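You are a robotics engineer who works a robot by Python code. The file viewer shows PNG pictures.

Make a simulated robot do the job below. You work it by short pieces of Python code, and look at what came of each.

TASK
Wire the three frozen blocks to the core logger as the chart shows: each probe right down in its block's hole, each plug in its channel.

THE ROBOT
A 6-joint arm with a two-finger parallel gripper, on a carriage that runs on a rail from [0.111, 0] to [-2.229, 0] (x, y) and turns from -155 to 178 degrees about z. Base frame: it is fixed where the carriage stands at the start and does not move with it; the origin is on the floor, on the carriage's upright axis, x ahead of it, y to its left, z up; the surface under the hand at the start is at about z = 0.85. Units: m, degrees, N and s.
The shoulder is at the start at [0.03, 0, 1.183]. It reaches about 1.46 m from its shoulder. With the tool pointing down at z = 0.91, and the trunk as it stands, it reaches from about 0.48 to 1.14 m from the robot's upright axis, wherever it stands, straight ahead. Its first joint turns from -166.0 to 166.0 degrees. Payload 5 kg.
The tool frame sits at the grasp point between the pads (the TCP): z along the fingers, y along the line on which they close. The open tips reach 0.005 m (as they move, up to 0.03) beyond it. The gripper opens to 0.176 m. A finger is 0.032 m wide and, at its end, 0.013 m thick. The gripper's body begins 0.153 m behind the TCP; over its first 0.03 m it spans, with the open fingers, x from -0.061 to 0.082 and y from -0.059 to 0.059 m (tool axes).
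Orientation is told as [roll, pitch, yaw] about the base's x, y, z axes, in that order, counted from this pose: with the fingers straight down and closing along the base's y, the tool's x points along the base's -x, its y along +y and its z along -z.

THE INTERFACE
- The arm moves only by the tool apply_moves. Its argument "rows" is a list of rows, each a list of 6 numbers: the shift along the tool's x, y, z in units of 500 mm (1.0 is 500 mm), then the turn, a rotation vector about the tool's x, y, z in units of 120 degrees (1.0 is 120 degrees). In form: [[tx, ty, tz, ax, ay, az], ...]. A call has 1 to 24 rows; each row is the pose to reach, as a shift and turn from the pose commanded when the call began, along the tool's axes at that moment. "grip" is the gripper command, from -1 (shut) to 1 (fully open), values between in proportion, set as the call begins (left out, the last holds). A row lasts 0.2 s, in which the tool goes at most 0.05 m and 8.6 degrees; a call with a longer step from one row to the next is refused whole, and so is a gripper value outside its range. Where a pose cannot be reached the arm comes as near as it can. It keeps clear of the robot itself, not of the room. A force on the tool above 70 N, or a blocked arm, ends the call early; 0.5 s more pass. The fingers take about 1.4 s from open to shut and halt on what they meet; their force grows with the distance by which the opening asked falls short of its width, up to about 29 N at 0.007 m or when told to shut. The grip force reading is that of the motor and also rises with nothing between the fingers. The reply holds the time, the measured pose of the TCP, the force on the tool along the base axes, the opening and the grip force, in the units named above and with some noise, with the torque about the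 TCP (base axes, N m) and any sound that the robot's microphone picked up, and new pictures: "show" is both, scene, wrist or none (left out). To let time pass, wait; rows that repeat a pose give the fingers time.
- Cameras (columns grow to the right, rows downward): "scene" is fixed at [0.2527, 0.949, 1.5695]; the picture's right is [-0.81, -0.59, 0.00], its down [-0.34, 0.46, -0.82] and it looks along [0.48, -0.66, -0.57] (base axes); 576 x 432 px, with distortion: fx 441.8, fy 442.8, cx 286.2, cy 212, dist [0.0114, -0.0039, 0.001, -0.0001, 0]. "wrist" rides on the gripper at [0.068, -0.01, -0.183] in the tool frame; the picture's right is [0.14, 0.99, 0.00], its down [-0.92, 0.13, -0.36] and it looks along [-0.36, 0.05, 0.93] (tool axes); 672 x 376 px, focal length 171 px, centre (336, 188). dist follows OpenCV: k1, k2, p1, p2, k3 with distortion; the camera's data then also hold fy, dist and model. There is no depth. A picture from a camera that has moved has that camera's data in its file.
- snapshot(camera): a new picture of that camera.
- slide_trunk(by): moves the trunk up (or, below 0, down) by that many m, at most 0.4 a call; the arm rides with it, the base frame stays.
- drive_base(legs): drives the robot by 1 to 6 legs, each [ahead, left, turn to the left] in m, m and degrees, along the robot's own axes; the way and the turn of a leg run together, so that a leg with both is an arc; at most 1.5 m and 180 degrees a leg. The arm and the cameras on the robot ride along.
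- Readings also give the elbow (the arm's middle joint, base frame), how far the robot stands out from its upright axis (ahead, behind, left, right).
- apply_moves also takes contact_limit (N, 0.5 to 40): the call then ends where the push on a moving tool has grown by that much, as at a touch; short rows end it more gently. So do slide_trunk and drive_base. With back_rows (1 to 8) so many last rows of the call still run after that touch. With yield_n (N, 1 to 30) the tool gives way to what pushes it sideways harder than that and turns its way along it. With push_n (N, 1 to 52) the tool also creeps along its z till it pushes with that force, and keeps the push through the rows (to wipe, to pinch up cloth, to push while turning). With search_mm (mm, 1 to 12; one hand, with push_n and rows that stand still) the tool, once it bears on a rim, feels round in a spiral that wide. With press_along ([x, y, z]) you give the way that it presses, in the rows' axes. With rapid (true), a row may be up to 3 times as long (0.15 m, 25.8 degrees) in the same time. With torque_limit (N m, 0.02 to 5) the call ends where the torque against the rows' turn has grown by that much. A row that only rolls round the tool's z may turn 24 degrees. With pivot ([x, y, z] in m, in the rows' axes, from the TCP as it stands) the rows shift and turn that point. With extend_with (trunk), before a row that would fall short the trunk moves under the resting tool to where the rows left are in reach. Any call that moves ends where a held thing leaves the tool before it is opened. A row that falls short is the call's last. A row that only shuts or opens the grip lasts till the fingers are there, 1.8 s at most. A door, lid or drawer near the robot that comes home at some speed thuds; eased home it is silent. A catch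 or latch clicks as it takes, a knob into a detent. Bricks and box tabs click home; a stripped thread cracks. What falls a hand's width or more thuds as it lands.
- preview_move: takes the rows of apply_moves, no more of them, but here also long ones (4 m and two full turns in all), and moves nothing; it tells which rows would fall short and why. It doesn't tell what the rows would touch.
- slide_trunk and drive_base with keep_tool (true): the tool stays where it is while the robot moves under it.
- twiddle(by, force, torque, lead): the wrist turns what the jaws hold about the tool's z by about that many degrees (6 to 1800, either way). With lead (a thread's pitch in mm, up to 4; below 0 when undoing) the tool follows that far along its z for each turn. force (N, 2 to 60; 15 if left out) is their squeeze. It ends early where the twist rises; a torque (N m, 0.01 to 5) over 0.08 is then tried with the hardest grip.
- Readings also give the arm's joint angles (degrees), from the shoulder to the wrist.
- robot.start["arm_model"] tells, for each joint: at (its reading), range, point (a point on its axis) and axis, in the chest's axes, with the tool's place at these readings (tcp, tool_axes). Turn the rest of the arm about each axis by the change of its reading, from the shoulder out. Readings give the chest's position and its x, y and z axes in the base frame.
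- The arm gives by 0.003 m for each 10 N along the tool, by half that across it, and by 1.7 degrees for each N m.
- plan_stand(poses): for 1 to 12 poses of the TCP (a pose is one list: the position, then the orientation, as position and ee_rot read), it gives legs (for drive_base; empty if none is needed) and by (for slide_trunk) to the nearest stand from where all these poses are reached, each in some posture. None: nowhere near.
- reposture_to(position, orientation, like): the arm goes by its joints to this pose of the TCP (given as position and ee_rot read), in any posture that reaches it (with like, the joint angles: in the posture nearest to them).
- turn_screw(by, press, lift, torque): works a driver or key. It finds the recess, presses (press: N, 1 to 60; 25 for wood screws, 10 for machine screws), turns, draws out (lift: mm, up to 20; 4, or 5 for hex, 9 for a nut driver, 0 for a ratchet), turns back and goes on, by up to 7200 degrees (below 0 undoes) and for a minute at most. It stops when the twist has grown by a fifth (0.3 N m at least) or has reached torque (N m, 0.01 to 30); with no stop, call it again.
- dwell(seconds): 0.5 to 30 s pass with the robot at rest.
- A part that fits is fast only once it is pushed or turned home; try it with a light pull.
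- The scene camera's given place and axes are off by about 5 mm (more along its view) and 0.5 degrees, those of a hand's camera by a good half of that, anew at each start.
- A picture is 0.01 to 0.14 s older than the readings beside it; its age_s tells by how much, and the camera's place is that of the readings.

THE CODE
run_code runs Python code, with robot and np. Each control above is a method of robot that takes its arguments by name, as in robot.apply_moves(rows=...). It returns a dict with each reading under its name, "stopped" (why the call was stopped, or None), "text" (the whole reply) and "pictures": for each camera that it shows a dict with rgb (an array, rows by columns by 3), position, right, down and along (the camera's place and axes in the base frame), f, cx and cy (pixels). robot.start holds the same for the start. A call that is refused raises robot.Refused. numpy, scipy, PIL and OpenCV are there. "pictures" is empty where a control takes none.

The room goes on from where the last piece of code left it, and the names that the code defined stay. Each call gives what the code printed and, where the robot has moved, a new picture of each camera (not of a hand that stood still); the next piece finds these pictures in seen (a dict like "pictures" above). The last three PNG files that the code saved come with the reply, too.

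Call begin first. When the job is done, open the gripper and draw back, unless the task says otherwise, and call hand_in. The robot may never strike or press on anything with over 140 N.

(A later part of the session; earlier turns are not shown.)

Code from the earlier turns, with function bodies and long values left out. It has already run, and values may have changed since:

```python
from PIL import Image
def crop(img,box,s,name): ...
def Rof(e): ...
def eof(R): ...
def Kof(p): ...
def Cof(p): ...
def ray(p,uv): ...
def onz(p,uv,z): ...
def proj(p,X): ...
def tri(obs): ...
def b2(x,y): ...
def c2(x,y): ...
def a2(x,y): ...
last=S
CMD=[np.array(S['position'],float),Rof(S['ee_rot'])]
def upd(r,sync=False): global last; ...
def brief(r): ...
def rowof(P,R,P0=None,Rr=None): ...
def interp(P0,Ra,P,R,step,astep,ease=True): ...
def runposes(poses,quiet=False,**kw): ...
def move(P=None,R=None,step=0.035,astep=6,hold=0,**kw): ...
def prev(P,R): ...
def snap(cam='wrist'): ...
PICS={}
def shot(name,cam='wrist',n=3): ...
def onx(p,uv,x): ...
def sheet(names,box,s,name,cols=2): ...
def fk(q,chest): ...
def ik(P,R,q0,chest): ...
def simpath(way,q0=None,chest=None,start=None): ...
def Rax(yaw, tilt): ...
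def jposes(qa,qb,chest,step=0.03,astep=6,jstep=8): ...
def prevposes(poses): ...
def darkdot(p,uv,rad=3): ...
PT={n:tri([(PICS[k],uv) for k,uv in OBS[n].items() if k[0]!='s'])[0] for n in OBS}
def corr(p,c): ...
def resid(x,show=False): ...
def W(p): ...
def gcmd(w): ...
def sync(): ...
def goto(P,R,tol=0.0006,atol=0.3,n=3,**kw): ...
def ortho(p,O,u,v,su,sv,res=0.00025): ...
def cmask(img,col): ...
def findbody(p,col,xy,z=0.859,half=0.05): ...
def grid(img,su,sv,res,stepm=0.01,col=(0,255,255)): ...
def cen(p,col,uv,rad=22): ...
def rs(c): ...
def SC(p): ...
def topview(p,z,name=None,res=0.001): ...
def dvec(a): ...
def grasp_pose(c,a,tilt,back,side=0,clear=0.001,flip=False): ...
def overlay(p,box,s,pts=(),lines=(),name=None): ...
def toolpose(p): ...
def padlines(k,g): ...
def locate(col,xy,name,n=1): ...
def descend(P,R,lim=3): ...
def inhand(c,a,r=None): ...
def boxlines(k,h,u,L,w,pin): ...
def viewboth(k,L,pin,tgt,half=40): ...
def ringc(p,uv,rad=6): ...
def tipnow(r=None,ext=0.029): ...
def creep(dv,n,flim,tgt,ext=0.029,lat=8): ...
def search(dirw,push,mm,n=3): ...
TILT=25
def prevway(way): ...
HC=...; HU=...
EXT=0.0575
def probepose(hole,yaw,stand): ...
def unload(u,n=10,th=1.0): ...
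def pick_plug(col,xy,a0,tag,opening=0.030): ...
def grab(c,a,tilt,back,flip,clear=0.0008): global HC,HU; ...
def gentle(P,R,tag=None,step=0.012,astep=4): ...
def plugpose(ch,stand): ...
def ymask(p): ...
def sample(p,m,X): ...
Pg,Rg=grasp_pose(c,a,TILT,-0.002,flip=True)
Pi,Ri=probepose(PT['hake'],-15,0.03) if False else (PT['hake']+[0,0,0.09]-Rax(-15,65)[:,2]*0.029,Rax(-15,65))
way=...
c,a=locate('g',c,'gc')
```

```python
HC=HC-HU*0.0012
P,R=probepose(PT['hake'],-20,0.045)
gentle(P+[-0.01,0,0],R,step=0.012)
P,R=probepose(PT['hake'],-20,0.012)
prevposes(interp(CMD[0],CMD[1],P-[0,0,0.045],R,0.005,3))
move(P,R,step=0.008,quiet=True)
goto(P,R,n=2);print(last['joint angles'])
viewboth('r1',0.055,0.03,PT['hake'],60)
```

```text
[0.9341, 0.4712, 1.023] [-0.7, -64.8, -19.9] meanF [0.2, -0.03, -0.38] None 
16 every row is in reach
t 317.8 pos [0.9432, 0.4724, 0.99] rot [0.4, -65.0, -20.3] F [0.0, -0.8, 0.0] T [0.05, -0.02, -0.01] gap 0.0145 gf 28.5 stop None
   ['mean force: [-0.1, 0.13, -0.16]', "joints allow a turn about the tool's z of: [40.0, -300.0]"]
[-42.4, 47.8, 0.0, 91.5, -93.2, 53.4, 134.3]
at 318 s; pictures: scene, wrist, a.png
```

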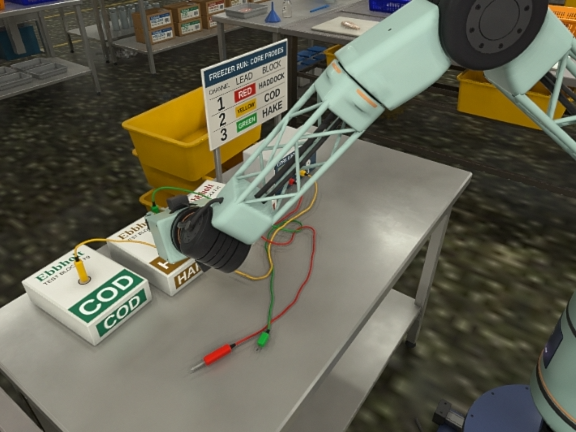

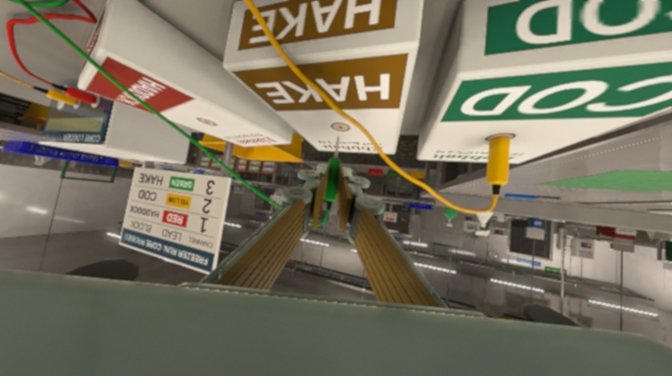

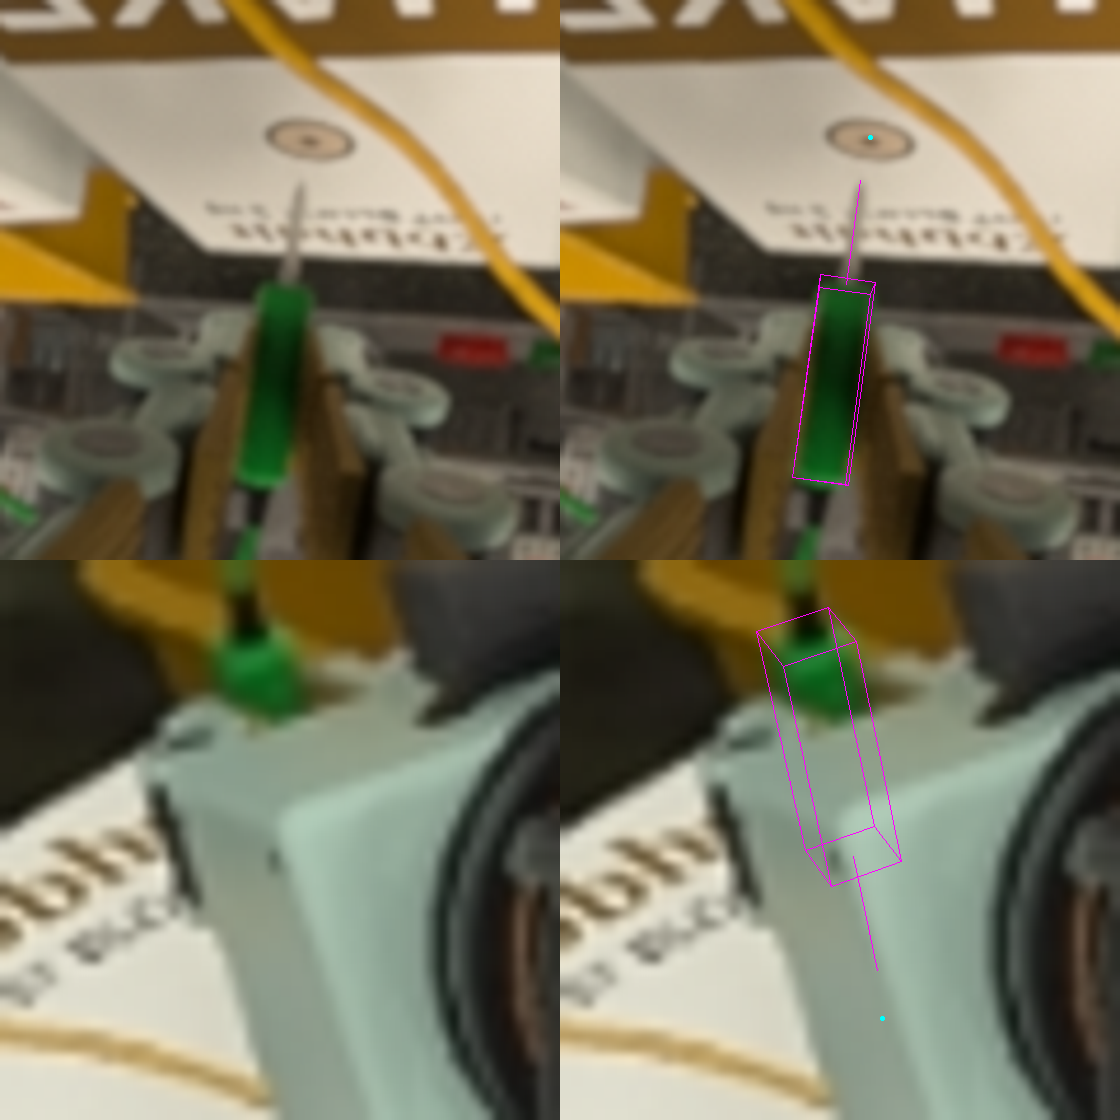

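```python
move(CMD[0]+[0.0002,0.0004,-0.006],step=0.003,hold=1,quiet=True)
r=creep([0,0,-0.002],9,2.5,PT['hake'],EXT)
viewboth('r2',0.055,0.03,PT['hake'],50)
```

```text
tip-tgt mm [-1.  -1.   3.7] F [-0.22 -0.32 -0.55] T [0.0, -0.04, -0.01] 0.0145  
tip-tgt mm [-0.4 -0.5  1.9] F [-0.13 -0.33 -0.47] T [0.01, 0.03, -0.01] 0.0145  
tip-tgt mm [ 0.1 -2.3 -0.7] F [-0.51  0.37 -0.5 ] T [0.01, 0.03, -0.01] 0.0145  
tip-tgt mm [ 0.8 -1.5 -2.7] F [ 0.38  0.07 -0.1 ] T [0.01, -0.06, 0.01] 0.0145  
tip-tgt mm [ 0.5 -0.2 -4.3] F [1.82 0.03 0.46] T [0.0, -0.07, -0.02] 0.0145  
tip-tgt mm [ 0.2 -1.2 -5.7] F [3.2  0.74 1.85] T [0.04, -0.27, 0.06] 0.0145  
tip-tgt mm [ 0.3  0.1 -8.9] F [3.86 0.63 1.54] T [0.03, -0.26, 0.06] 0.0145  
tip-tgt mm [  0.9  -0.2 -10.1] F [ 3.38  0.94 -0.1 ] T [0.09, -0.2, 0.03] 0.0145  
tip-tgt mm [ 0.7 -2.5 -9.3] F [4.58 1.02 2.  ] T [0.03, -0.28, 0.06] 0.0151
at 325 s; pictures: scene, wrist, a.png
```

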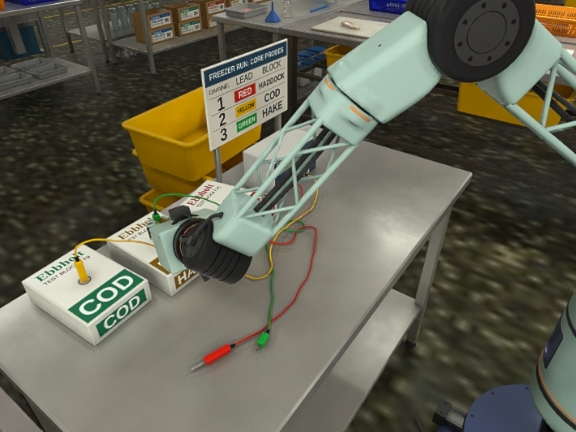

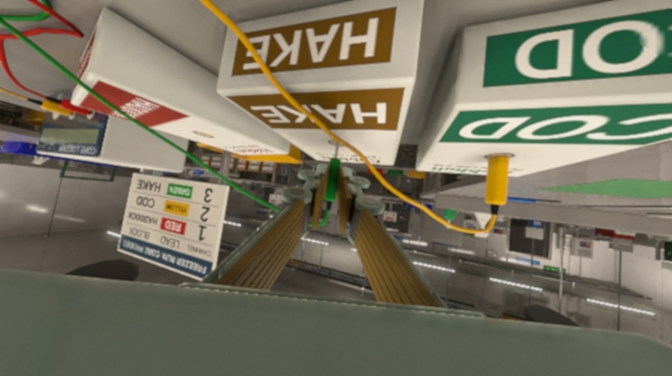

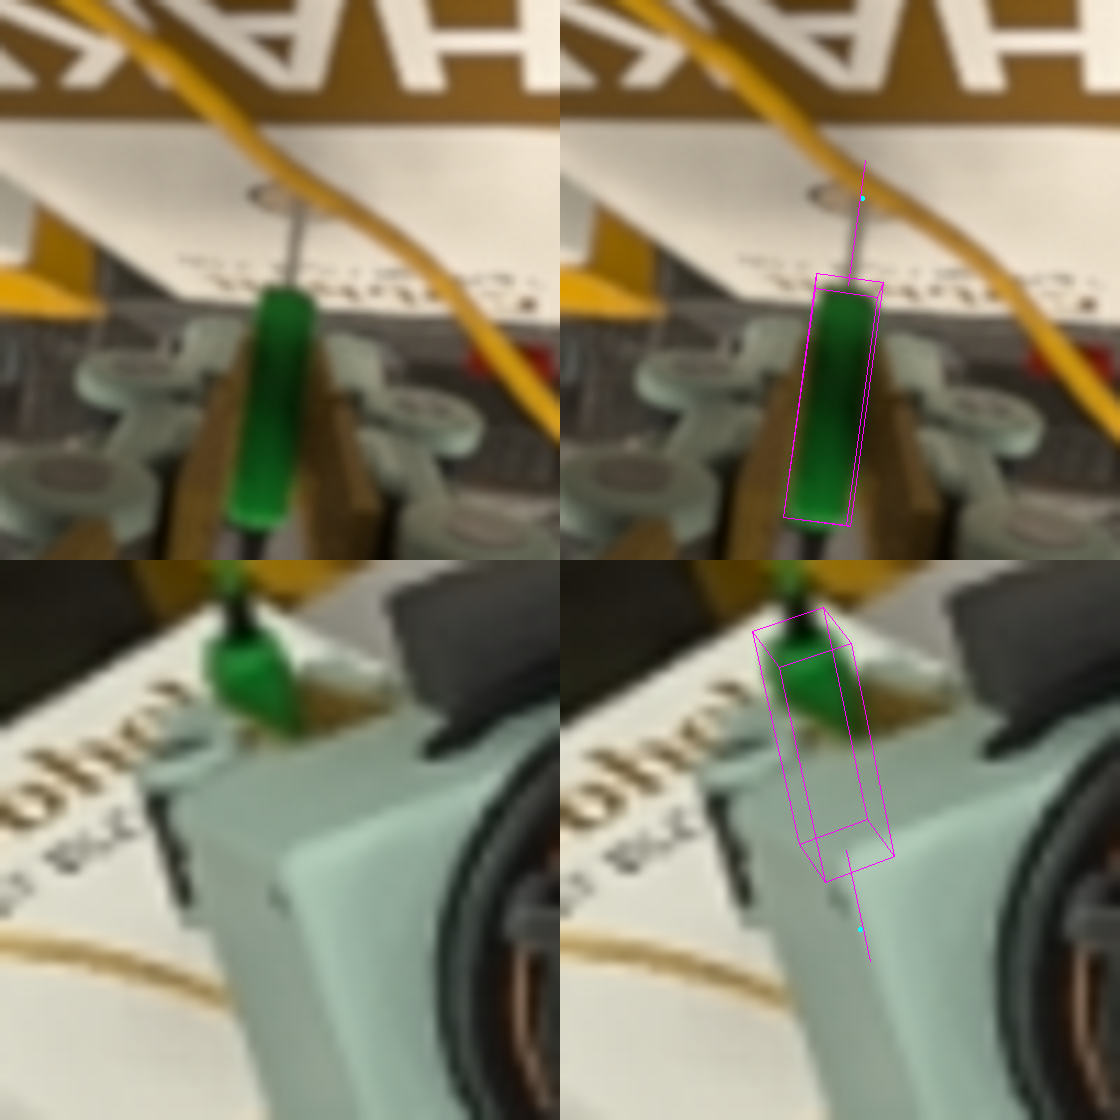

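```python
def creep2(dv,n,flim,tgt,ext,k=0.00022):
    dv=np.array(dv,float);u=dv/np.linalg.norm(dv);snapd=False
    for i in range(n):
        F=np.array(last.get('mean force',last['contact_force']));Fl=F-u*(F@u)
        cor=np.clip(Fl*k,-.001,.001) if np.linalg.norm(Fl)>1.2 else 0*Fl
        r=move(CMD[0]+dv+cor,hold=2,quiet=True)
        F=np.array(r.get('mean force',r['contact_force']))
        snd=[l for l in r['text'].split('\n') if 'hear' in l]
        print('tip-tgt mm',np.round((tipnow(r,ext)-tgt)*1000,1),'F',F,'T',r['wrist_torque'],r['stopped'] or '',snd or '')
        if r['stopped'] or -F@u>flim or np.linalg.norm(F-u*(F@u))>8: break
    return r
move(CMD[0]+[0.0012,0.0003,0],hold=2)
r=creep2([0,0,-0.002],15,12,PT['hake'],EXT)
viewboth('r3',0.055,0.03,PT['hake'],50)
```

```text
t 325.7 pos [0.9453, 0.4732, 0.9678] rot [0.0, -65.2, -19.7] F [1.3, 0.6, 2.2] T [0.02, -0.21, 0.05] gap 0.0151 gf 28.9 stop None
   ['mean force: [2.53, 0.67, 1.8]', "joints allow a turn about the tool's z of: [30.0, -310.0]"]
tip-tgt mm [  0.8  -1.1 -12.8] F [ 0.98 -0.04  3.31] T [-0.04, -0.2, 0.02]  
tip-tgt mm [  0.7   0.1 -15.9] F [0.69 0.35 1.47] T [0.0, -0.08, -0.01]  
tip-tgt mm [  1.3  -0.5 -18.4] F [0.75 0.22 2.54] T [-0.01, -0.06, -0.01]  
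tip-tgt mm [  0.9  -0.4 -19.1] F [ 0.38 -0.49  4.05] T [-0.04, -0.12, 0.0]  
tip-tgt mm [  0.5  -1.2 -19.2] F [ 0.36 -0.06  5.69] T [-0.06, -0.19, -0.01]  
tip-tgt mm [ -0.4   0.6 -20.8] F [ 0.   -0.01  8.05] T [-0.09, -0.23, 0.01]  
tip-tgt mm [  1.   -0.8 -23.7] F [ 0.63 -0.3   7.24] T [-0.12, -0.19, -0.03]  
tip-tgt mm [  1.1  -0.3 -25.3] F [ 0.06 -0.1   7.06] T [-0.1, -0.23, -0.03]  
tip-tgt mm [  1.2  -0.6 -26.7] F [1.1  1.75 6.29] T [0.02, -0.24, 0.09]  
tip-tgt mm [  0.2  -0.8 -29.1] F [ 0.07 -0.16  6.43] T [-0.08, -0.15, -0.03]  
tip-tgt mm [  0.4   0.2 -31.7] F [ 0.12 -0.02  6.51] T [-0.06, -0.18, 0.0]  ['heard: snap']
tip-tgt mm [  0.4   0.2 -32.1] F [ 0.63 -0.25 11.02] T [-0.08, -0.19, 0.0]  
tip-tgt mm [  0.3   0.3 -32.1] F [ 0.13 -0.35 15.93] T [-0.14, -0.25, -0.04]
at 335 s; pictures: scene, wrist, a.png
```

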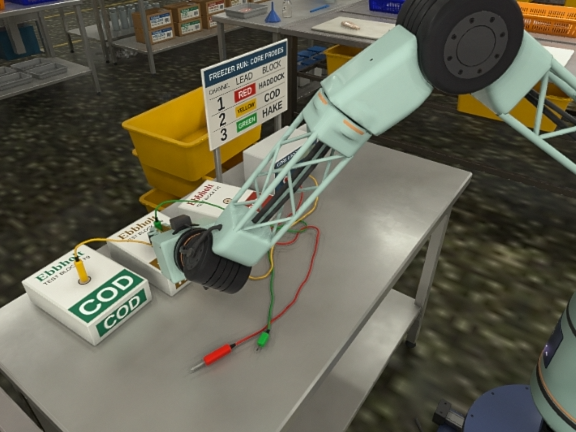

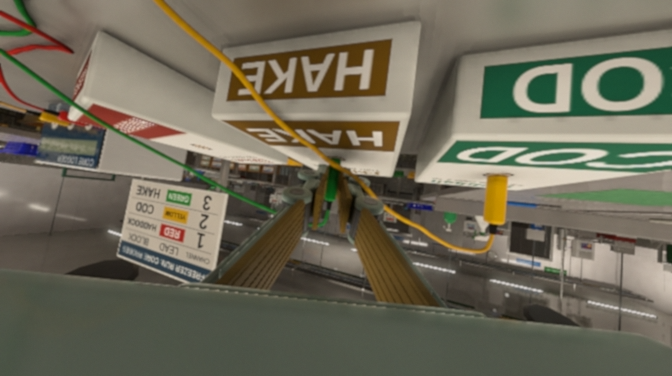

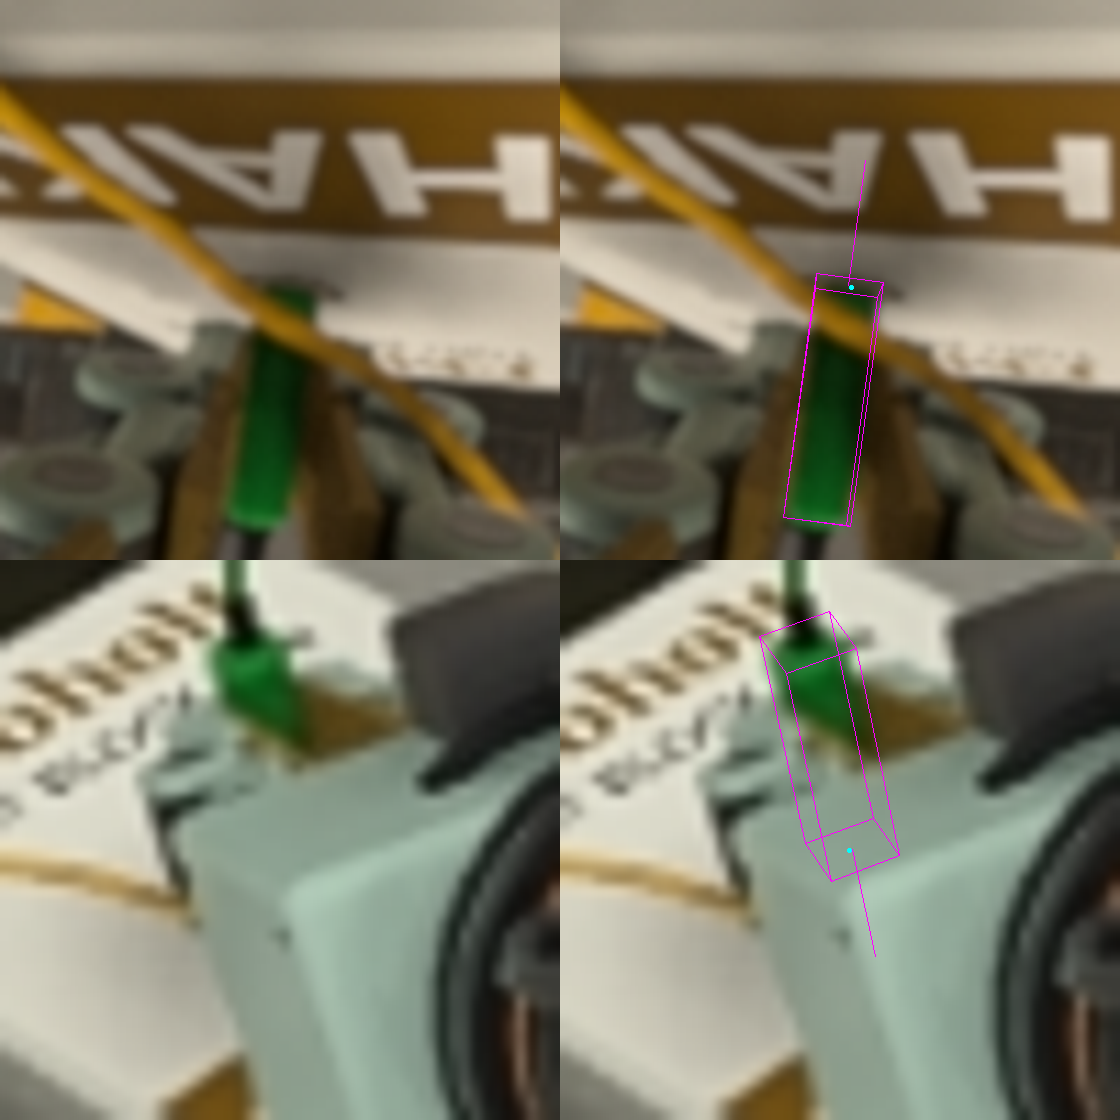

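```python
unload([0,0,1],th=2.5)
move(hold=3,grip=gcmd(0.032))
move(CMD[0]-CMD[1][:,2]*0.04+[0,0,0.008],step=0.008,hold=1)
shot('r4');crop(PICS['r4']['rgb'],(276,110,396,230),6,'a.png')
way=[([0.85,0.50,1.05],Rax(-25,52)),([0.74,0.45,1.04],Rax(-30,10)),([0.70,0.33,0.99],Rax(10,0))]
simpath(way)
for P,R in way: move(P,R,step=0.03,quiet=True)
sync();move(hold=3,grip=gcmd(0.14));shot('u6',n=5)
crop(PICS['u6']['rgb'],(166,0,546,260),3.4,'b.png')
```

```text
t 338.3 pos [0.9442, 0.4738, 0.9468] rot [-0.4, -65.1, -19.5] F [0.9, 0.0, -0.1] T [-0.05, -0.09, 0.03] gap 0.015 gf 28.2 stop None
   ['mean force: [0.35, -0.36, 0.94]', "joints allow a turn about the tool's z of: [30.0, -310.0]"]
t 339.5 pos [0.9442, 0.4738, 0.9469] rot [-0.4, -65.1, -19.5] F [-0.4, 0.3, 0.8] T [0.03, 0.0, -0.04] gap 0.0323 gf 0.0 stop None
   ['mean force: [0.28, 0.33, -0.06]', "joints allow a turn about the tool's z of: [30.0, -310.0]"]
t 341.1 pos [0.9111, 0.4857, 0.9729] rot [-0.3, -65.2, -19.6] F [0.9, -0.9, -0.2] T [0.04, 0.0, 0.04] gap 0.0323 gf 0.1 stop None
   ["joints allow a turn about the tool's z of: [30.0, -310.0]"]
[0.85 0.5  1.05] [ -0. -52. -25.] q [-46.  40.  90. -67.  54. 116.] min|q5| 53.0 max|q4|,|q6| [ 94. 137.] maxstep 9.0 err 0.0
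[0.74 0.45 1.04] [  0. -10. -30.] q [-36.  33.  89. -11.  55.  72.] min|q5| 50.0 max|q4|,|q6| [ 67. 116.] maxstep 7.0 err 0.0
[0.7  0.33 0.99] [ 0.  0. 10.] q [-26.  30. 101.  -0.  49.  16.] min|q5| 49.0 max|q4|,|q6| [11. 72.] maxstep 8.0 err 0.0
t 348.5 pos [0.6985, 0.3274, 0.9891] rot [0.1, 0.1, 9.9] F [-0.2, 0.0, -0.6] T [-0.01, -0.04, 0.01] gap 0.1397 gf 0.1 stop None
   ['mean force: [0.09, 0.09, 0.04]', "joints allow a turn about the tool's z of: [150.0, -180.0]"]
at 349 s; pictures: scene, wrist, a.png, b.png
```

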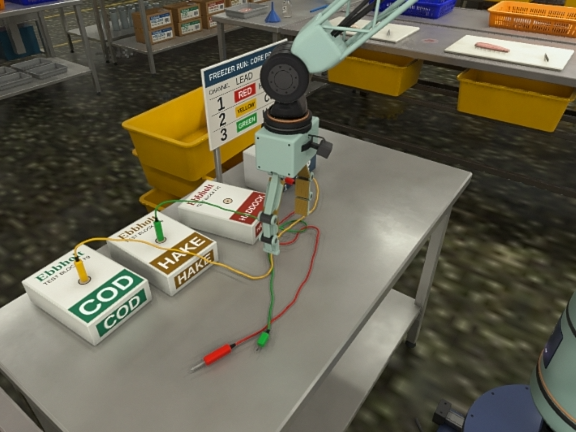

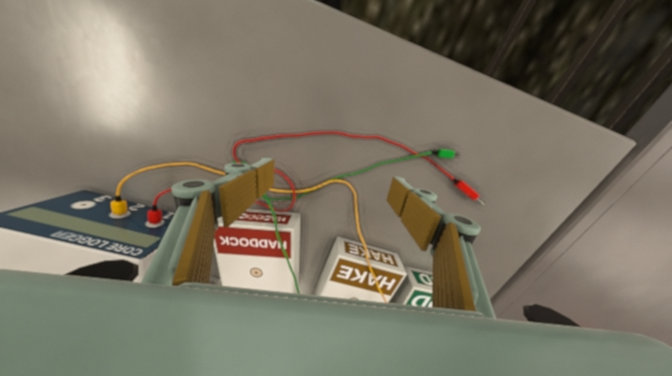

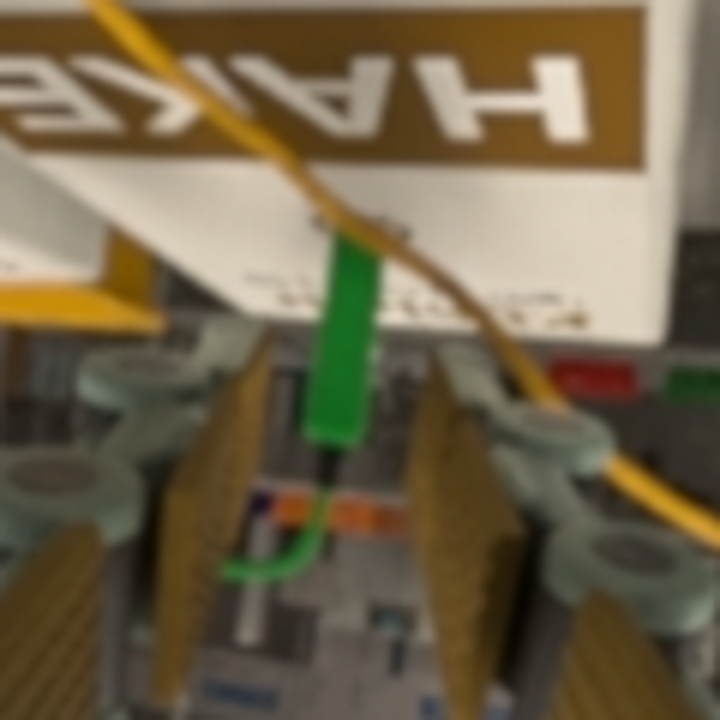

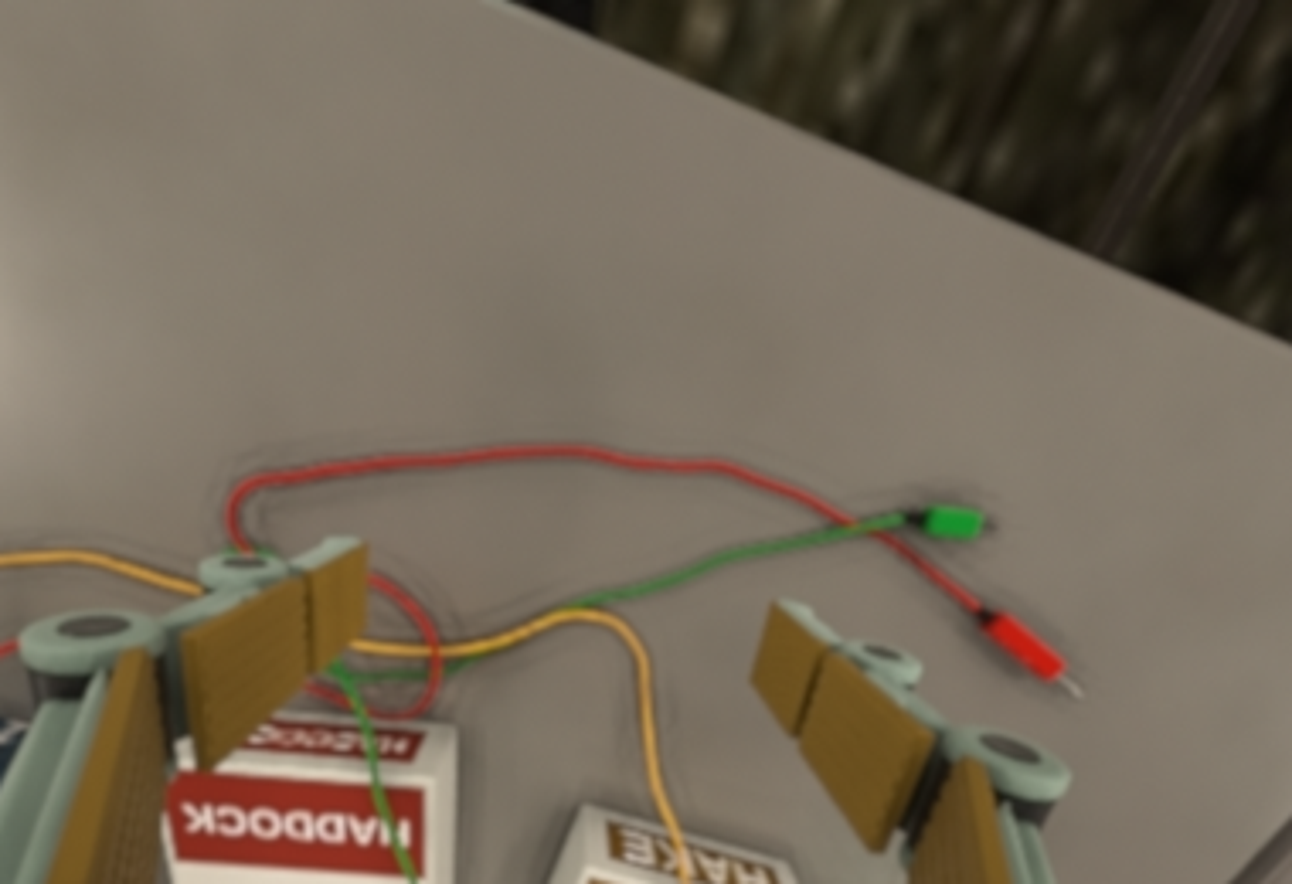

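```python
move([0.78,0.20,0.97],Rax(0,0),grip=1,hold=3);shot('u7',n=8)
crop(PICS['u7']['rgb'],(236,70,476,230),5.5,'a.png')
move([0.74,0.16,0.96],Rax(60,0),hold=3);shot('u8',n=8)
crop(PICS['u8']['rgb'],(236,80,456,270),5.5,'b.png')
```

```text
t 350.2 pos [0.781, 0.2007, 0.9703] rot [-0.2, 0.1, 0.1] F [0.9, -0.4, 0.4] T [0.01, -0.01, -0.01] gap 0.1757 gf 0.0 stop None
   ['mean force: [0.55, -0.74, 0.07]', "joints allow a turn about the tool's z of: [150.0, -180.0]"]
t 352.9 pos [0.7406, 0.1611, 0.9624] rot [-0.2, 0.0, 60.3] F [0.7, 0.2, -0.1] T [0.02, 0.0, -0.03] gap 0.1757 gf 0.0 stop None
   ['mean force: [-0.06, -0.12, -0.25]', "joints allow a turn about the tool's z of: [220.0, -120.0]"]
at 353 s; pictures: scene, wrist, a.png, b.png
```

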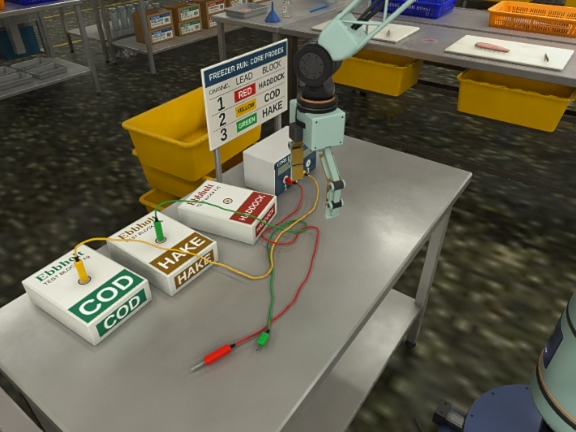

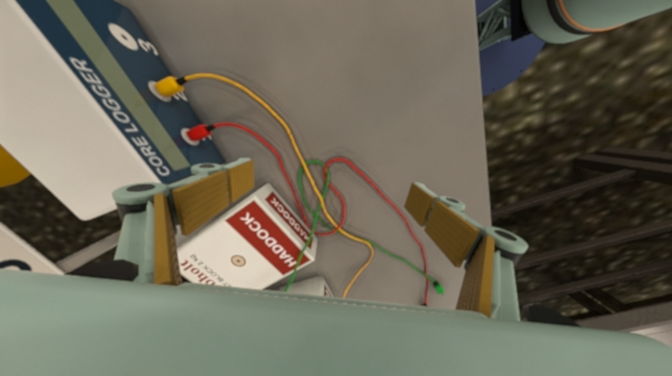

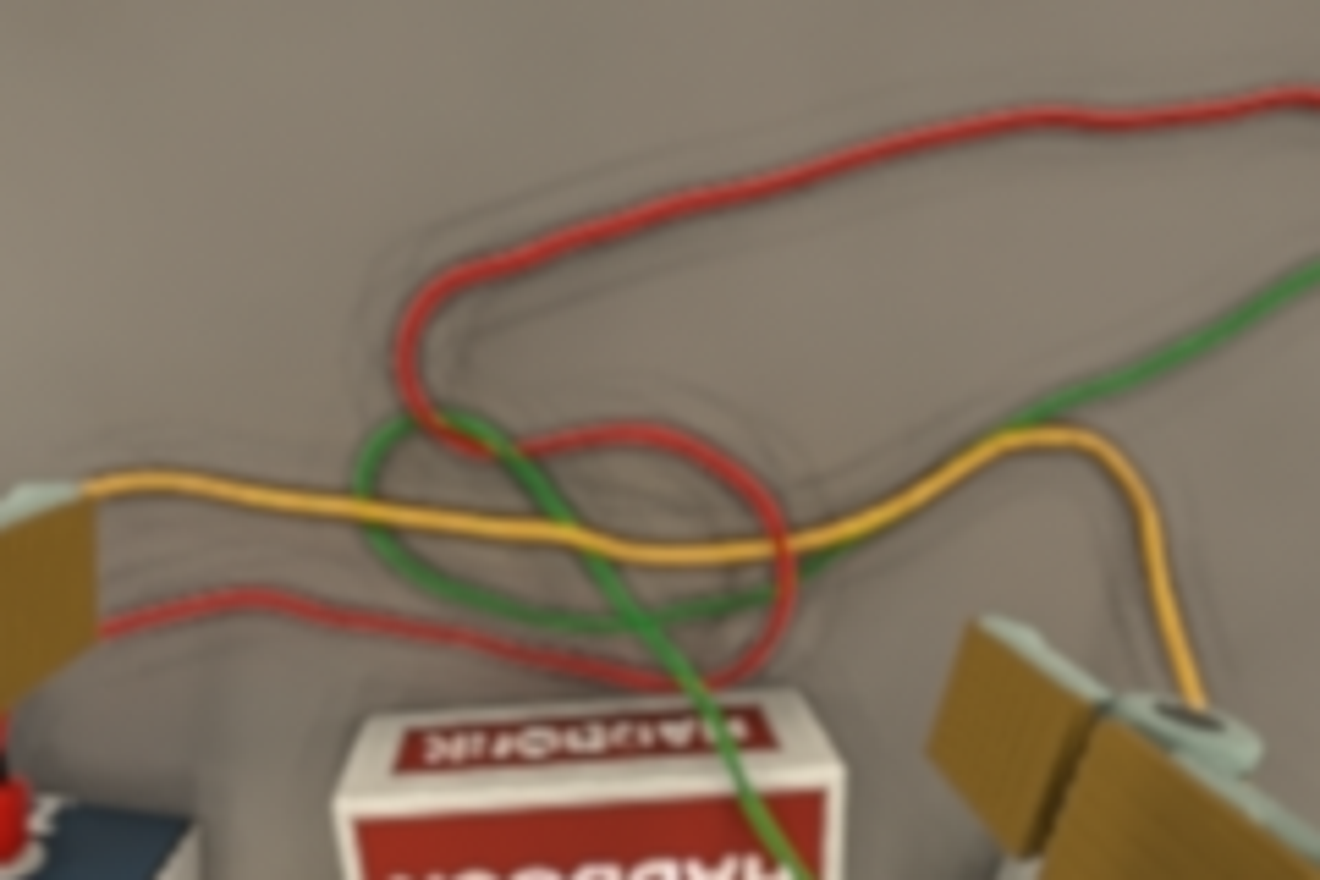

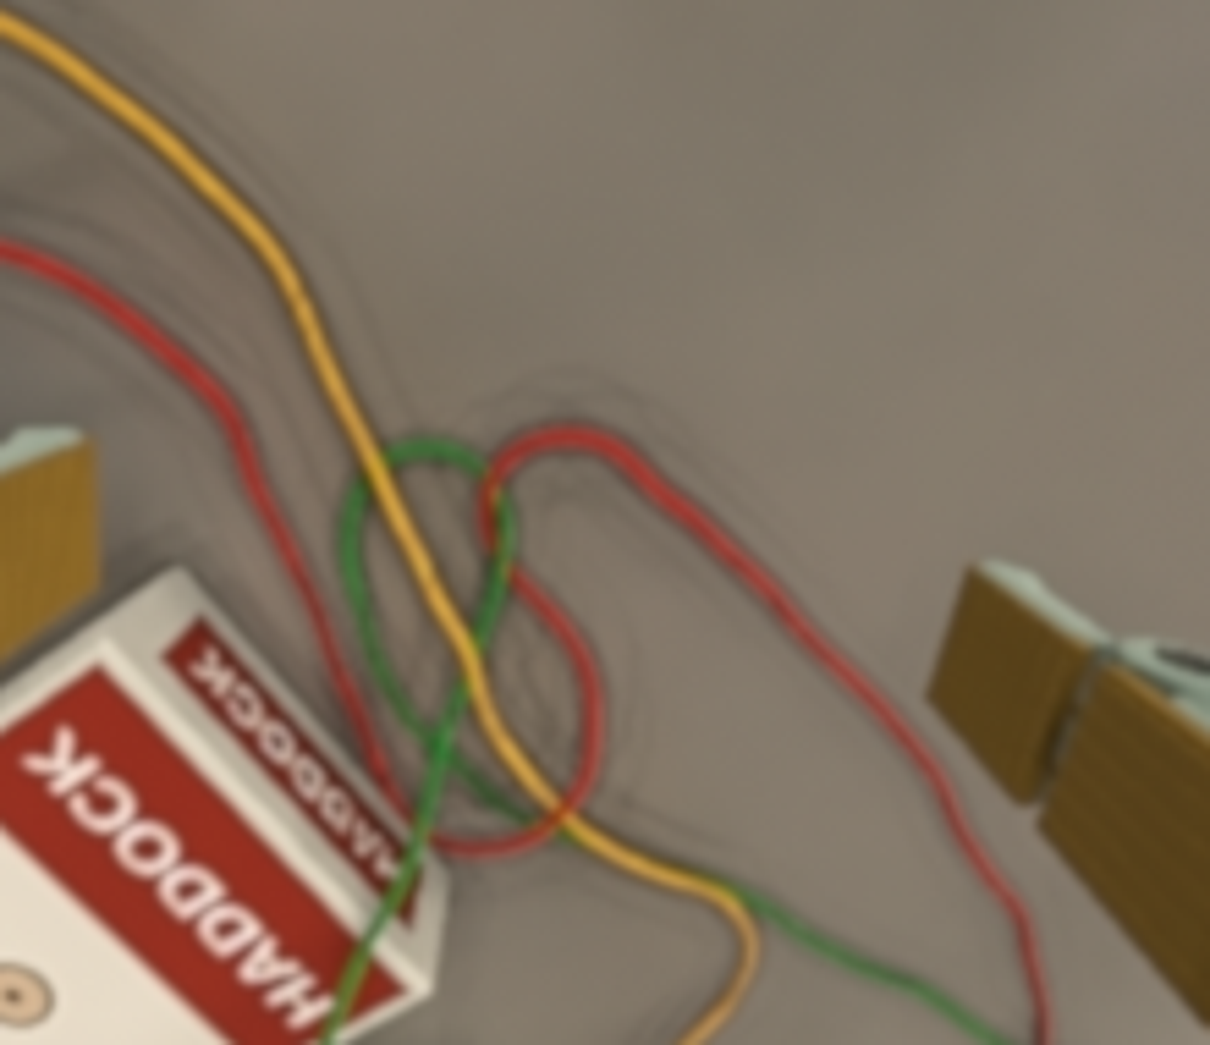

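```python
move([0.66,0.38,1.02],Rax(90,0),grip=gcmd(0.028),quiet=True)
c=np.array([0.622,0.517]);a=102
P,R=grasp_pose(c,a,-10,-0.012,side=0.001,clear=0.002)
move(P+[0,0,0.05],R,hold=2,quiet=True)
c,a=locate('g',c,'ge')
P,R=grasp_pose(c,a,-10,-0.012,side=0.001,clear=0.002)
goto(P+[0,0,0.02],R,n=2)
c,a=locate('g',c,'gf')
d=dvec(a);rt=np.array([d[1],-d[0],0]);su_=(-.06,.06)
Image.fromarray(grid(ortho(W('ge'),[*c,0.856],rt,-d,su_,su_,0.00015)[0],su_,su_,0.00015)).save('a.png')
```

```text
body [0.6215 0.5176] 101.6 0.0287 0.0148
t 359.6 pos [0.6172, 0.5335, 0.9049] rot [0.3, 9.8, 101.4] F [1.0, -0.3, 1.0] T [-0.02, 0.0, 0.02] gap 0.0276 gf 0.2 stop None
   ['mean force: [0.39, -0.06, 0.31]', "joints allow a turn about the tool's z of: [220.0, -120.0]"]
body [0.6211 0.517 ] 101.1 0.029 0.0147
at 360 s; pictures: scene, wrist, a.png
```

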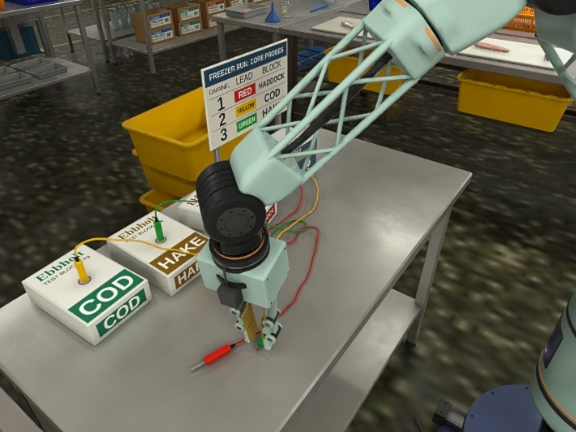

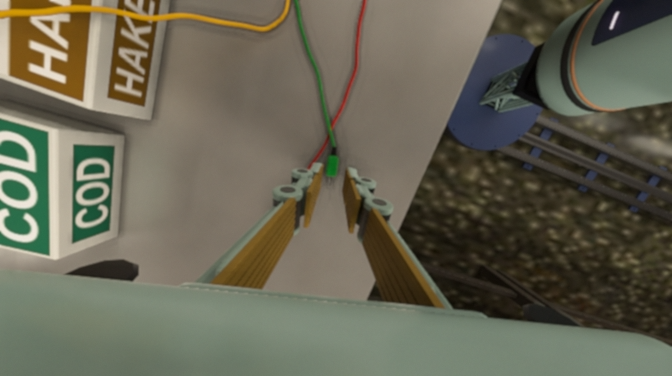

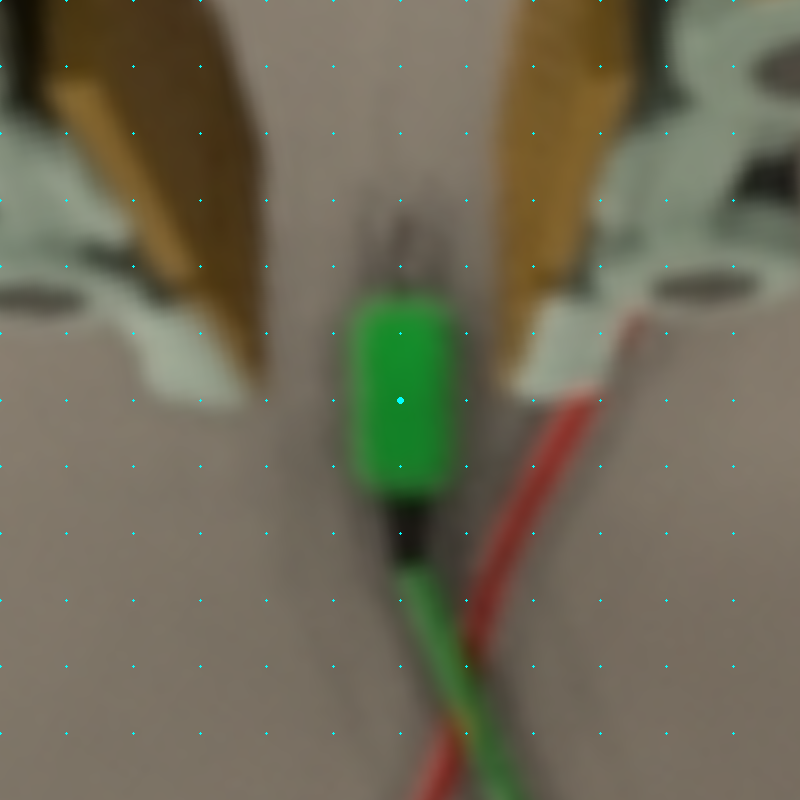

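```python
P,R=grasp_pose(c,a,-10,-0.014,side=0.001,clear=0.002)
r=descend(P,R)
if not r['stopped']:
    move(hold=3,grip=gcmd(0.008))
    move(CMD[0]+[0,0,0.02],step=0.007,quiet=True)
    P2,R2=grasp_pose([0.575,0.492],120,-10,-0.014,clear=0.002)
    move(P2+[0,0,0.02],R2,step=0.007,astep=3,hold=1)
    move(P2+[0,0,0.006],R2,step=0.005,hold=1,quiet=True)
    descend(P2,R2,2)
    move(hold=3,grip=gcmd(0.03))
    move(CMD[0]+[0,0,0.05],step=0.01,hold=2)
    c,a=locate('g',(0.575,0.492),'gg')
    d=dvec(a);rt=np.array([d[1],-d[0],0])
    Image.fromarray(grid(ortho(W('gg'),[*c,0.856],rt,-d,su_,su_,0.00015)[0],su_,su_,0.00015)).save('a.png')
```

```text
t 362.3 pos [0.6166, 0.5363, 0.8836] rot [0.3, 9.8, 101.4] F [-0.6, -1.1, 0.2] T [0.0, -0.01, 0.0] gap 0.0276 gf 0.0 stop None
   ["joints allow a turn about the tool's z of: [220.0, -120.0]"]
  off [ 0.0002  0.0007 -0.0007]
t 363.7 pos [0.6165, 0.5363, 0.8836] rot [0.3, 9.8, 101.4] F [0.0, 0.1, 0.0] T [-0.04, -0.01, 0.02] gap 0.0152 gf 19.3 stop None
   ['mean force: [0.14, -0.15, 0.06]', "joints allow a turn about the tool's z of: [220.0, -120.0]"]
t 367.1 pos [0.5645, 0.5086, 0.9053] rot [0.4, 9.9, 119.6] F [-0.5, -0.7, -0.9] T [0.04, 0.02, -0.01] gap 0.0152 gf 19.1 stop None
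   ["joints allow a turn about the tool's z of: [230.0, -110.0]"]
t 369.9 pos [0.5651, 0.5094, 0.8844] rot [0.1, 9.9, 119.5] F [-0.6, 0.2, -0.4] T [-0.01, 0.04, -0.01] gap 0.0152 gf 18.4 stop None
   ["joints allow a turn about the tool's z of: [230.0, -110.0]"]
  off [-0.0003  0.0008  0.0001]
t 371.1 pos [0.565, 0.5094, 0.8844] rot [0.0, 9.8, 119.7] F [-0.3, -0.9, -0.5] T [0.01, 0.01, 0.01] gap 0.03 gf 0.1 stop None
   ['mean force: [0.03, 0.12, -0.09]', "joints allow a turn about the tool's z of: [230.0, -110.0]"]
t 373.0 pos [0.5659, 0.5071, 0.9351] rot [0.0, 9.8, 119.7] F [0.5, 0.0, -0.5] T [-0.01, -0.04, 0.0] gap 0.03 gf 0.2 stop None
   ['mean force: [-0.08, -0.13, 0.22]', "joints allow a turn about the tool's z of: [230.0, -110.0]"]
body [0.5725 0.4924] 120.9 0.0286 0.0147
at 373 s; pictures: scene, wrist, a.png
```

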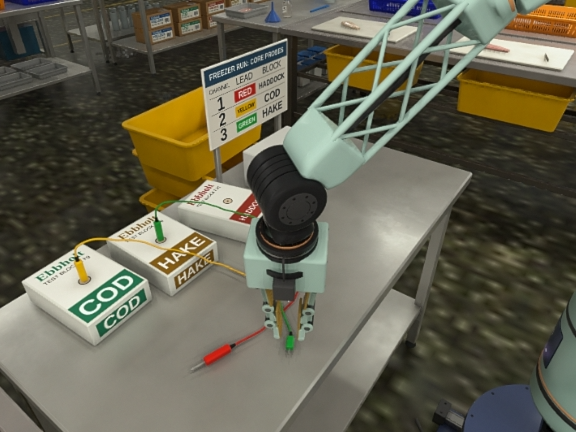

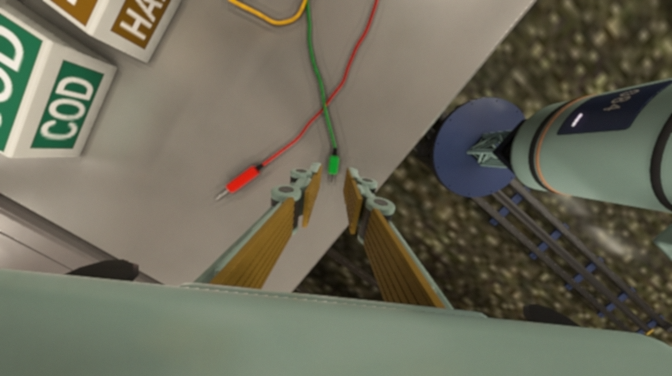

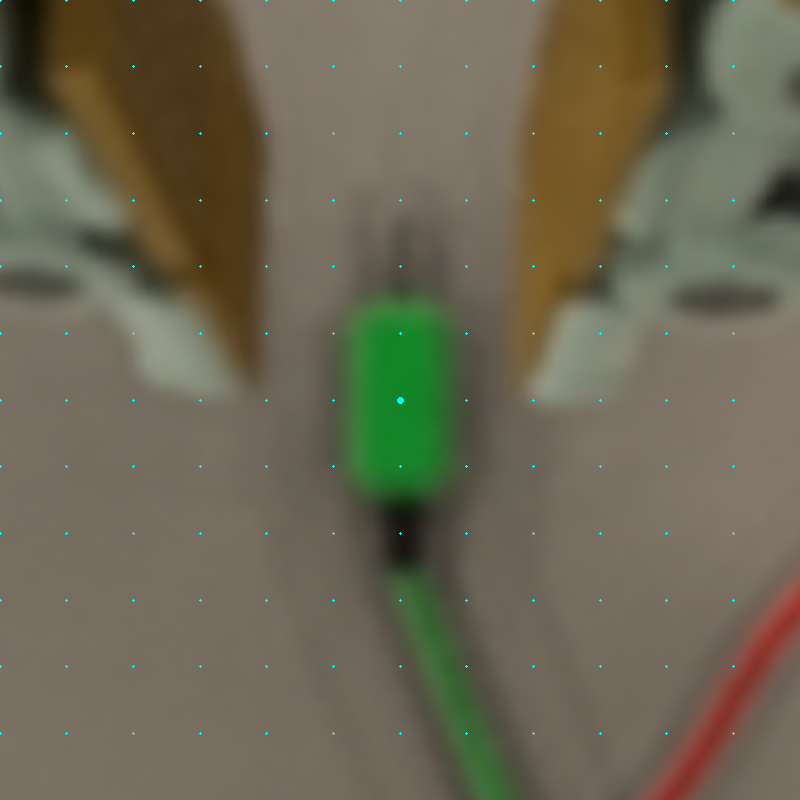

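```python
P,R=grasp_pose(c,a,8,0.0075,clear=0.001)
move(P+[0,0,0.035],R,quiet=True)
goto(P+[0,0,0.02],R,n=2)
c,a=locate('g',c,'gh')
r=grab(c,a,8,0.0075,False)
way=[([0.60,0.46,0.97],Rax(115,8)),([0.66,0.32,1.03],Rax(80,8)),([0.71,0.17,1.04],Rax(30,8)),([0.76,0.04,1.0],Rax(0,8))]
prevway(way)
if not r['stopped']:
    move(CMD[0]+[0,0,0.03],step=0.012,quiet=True)
    for i,w in enumerate(way[:3]): gentle(*w,'d%d'%i,step=0.015,astep=5)
    sheet(['d1s','d2s'],(130,130,400,400),2.6,'a.png')
    crop(PICS['d2']['rgb'],(236,60,496,260),5,'b.png')
```

```text
t 376.2 pos [0.5782, 0.4818, 0.9027] rot [0.0, -8.1, 121.3] F [-0.1, -1.1, 0.4] T [0.03, 0.01, 0.01] gap 0.03 gf 0.0 stop None
   ['mean force: [-0.56, 0.37, 0.53]', "joints allow a turn about the tool's z of: [260.0, -80.0]"]
body [0.5734 0.4936] 121.3 0.029 0.0144
t 379.1 pos [0.5809, 0.4829, 0.883] rot [0.0, -8.1, 121.2] F [0.5, -0.1, 0.2] T [-0.02, -0.01, 0.02] gap 0.03 gf 0.1 stop None
   ["joints allow a turn about the tool's z of: [260.0, -70.0]"]
  off [ 0.0014 -0.0007  0.0003]
t 380.4 pos [0.5809, 0.4829, 0.8831] rot [0.0, -8.1, 121.2] F [-0.3, 0.6, -0.4] T [-0.01, -0.03, 0.02] gap 0.015 gf 28.2 stop None
   ['mean force: [-0.15, 0.07, 0.07]', "joints allow a turn about the tool's z of: [260.0, -70.0]"]
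[-0.0094  0.      0.0267] [-0.99    0.      0.1409]
every row is in reach
[0.6029, 0.461, 0.9676] [0.2, -8.1, 115.2] meanF [0.14, -0.31, 0.17] None 
[0.6614, 0.3223, 1.0292] [-0.4, -7.9, 80.3] meanF [0.45, -0.51, 0.05] None 
[0.7123, 0.1715, 1.0406] [-0.2, -7.9, 30.3] meanF [0.14, -0.15, -0.24] None
at 389 s; pictures: scene, wrist, a.png, b.png
```

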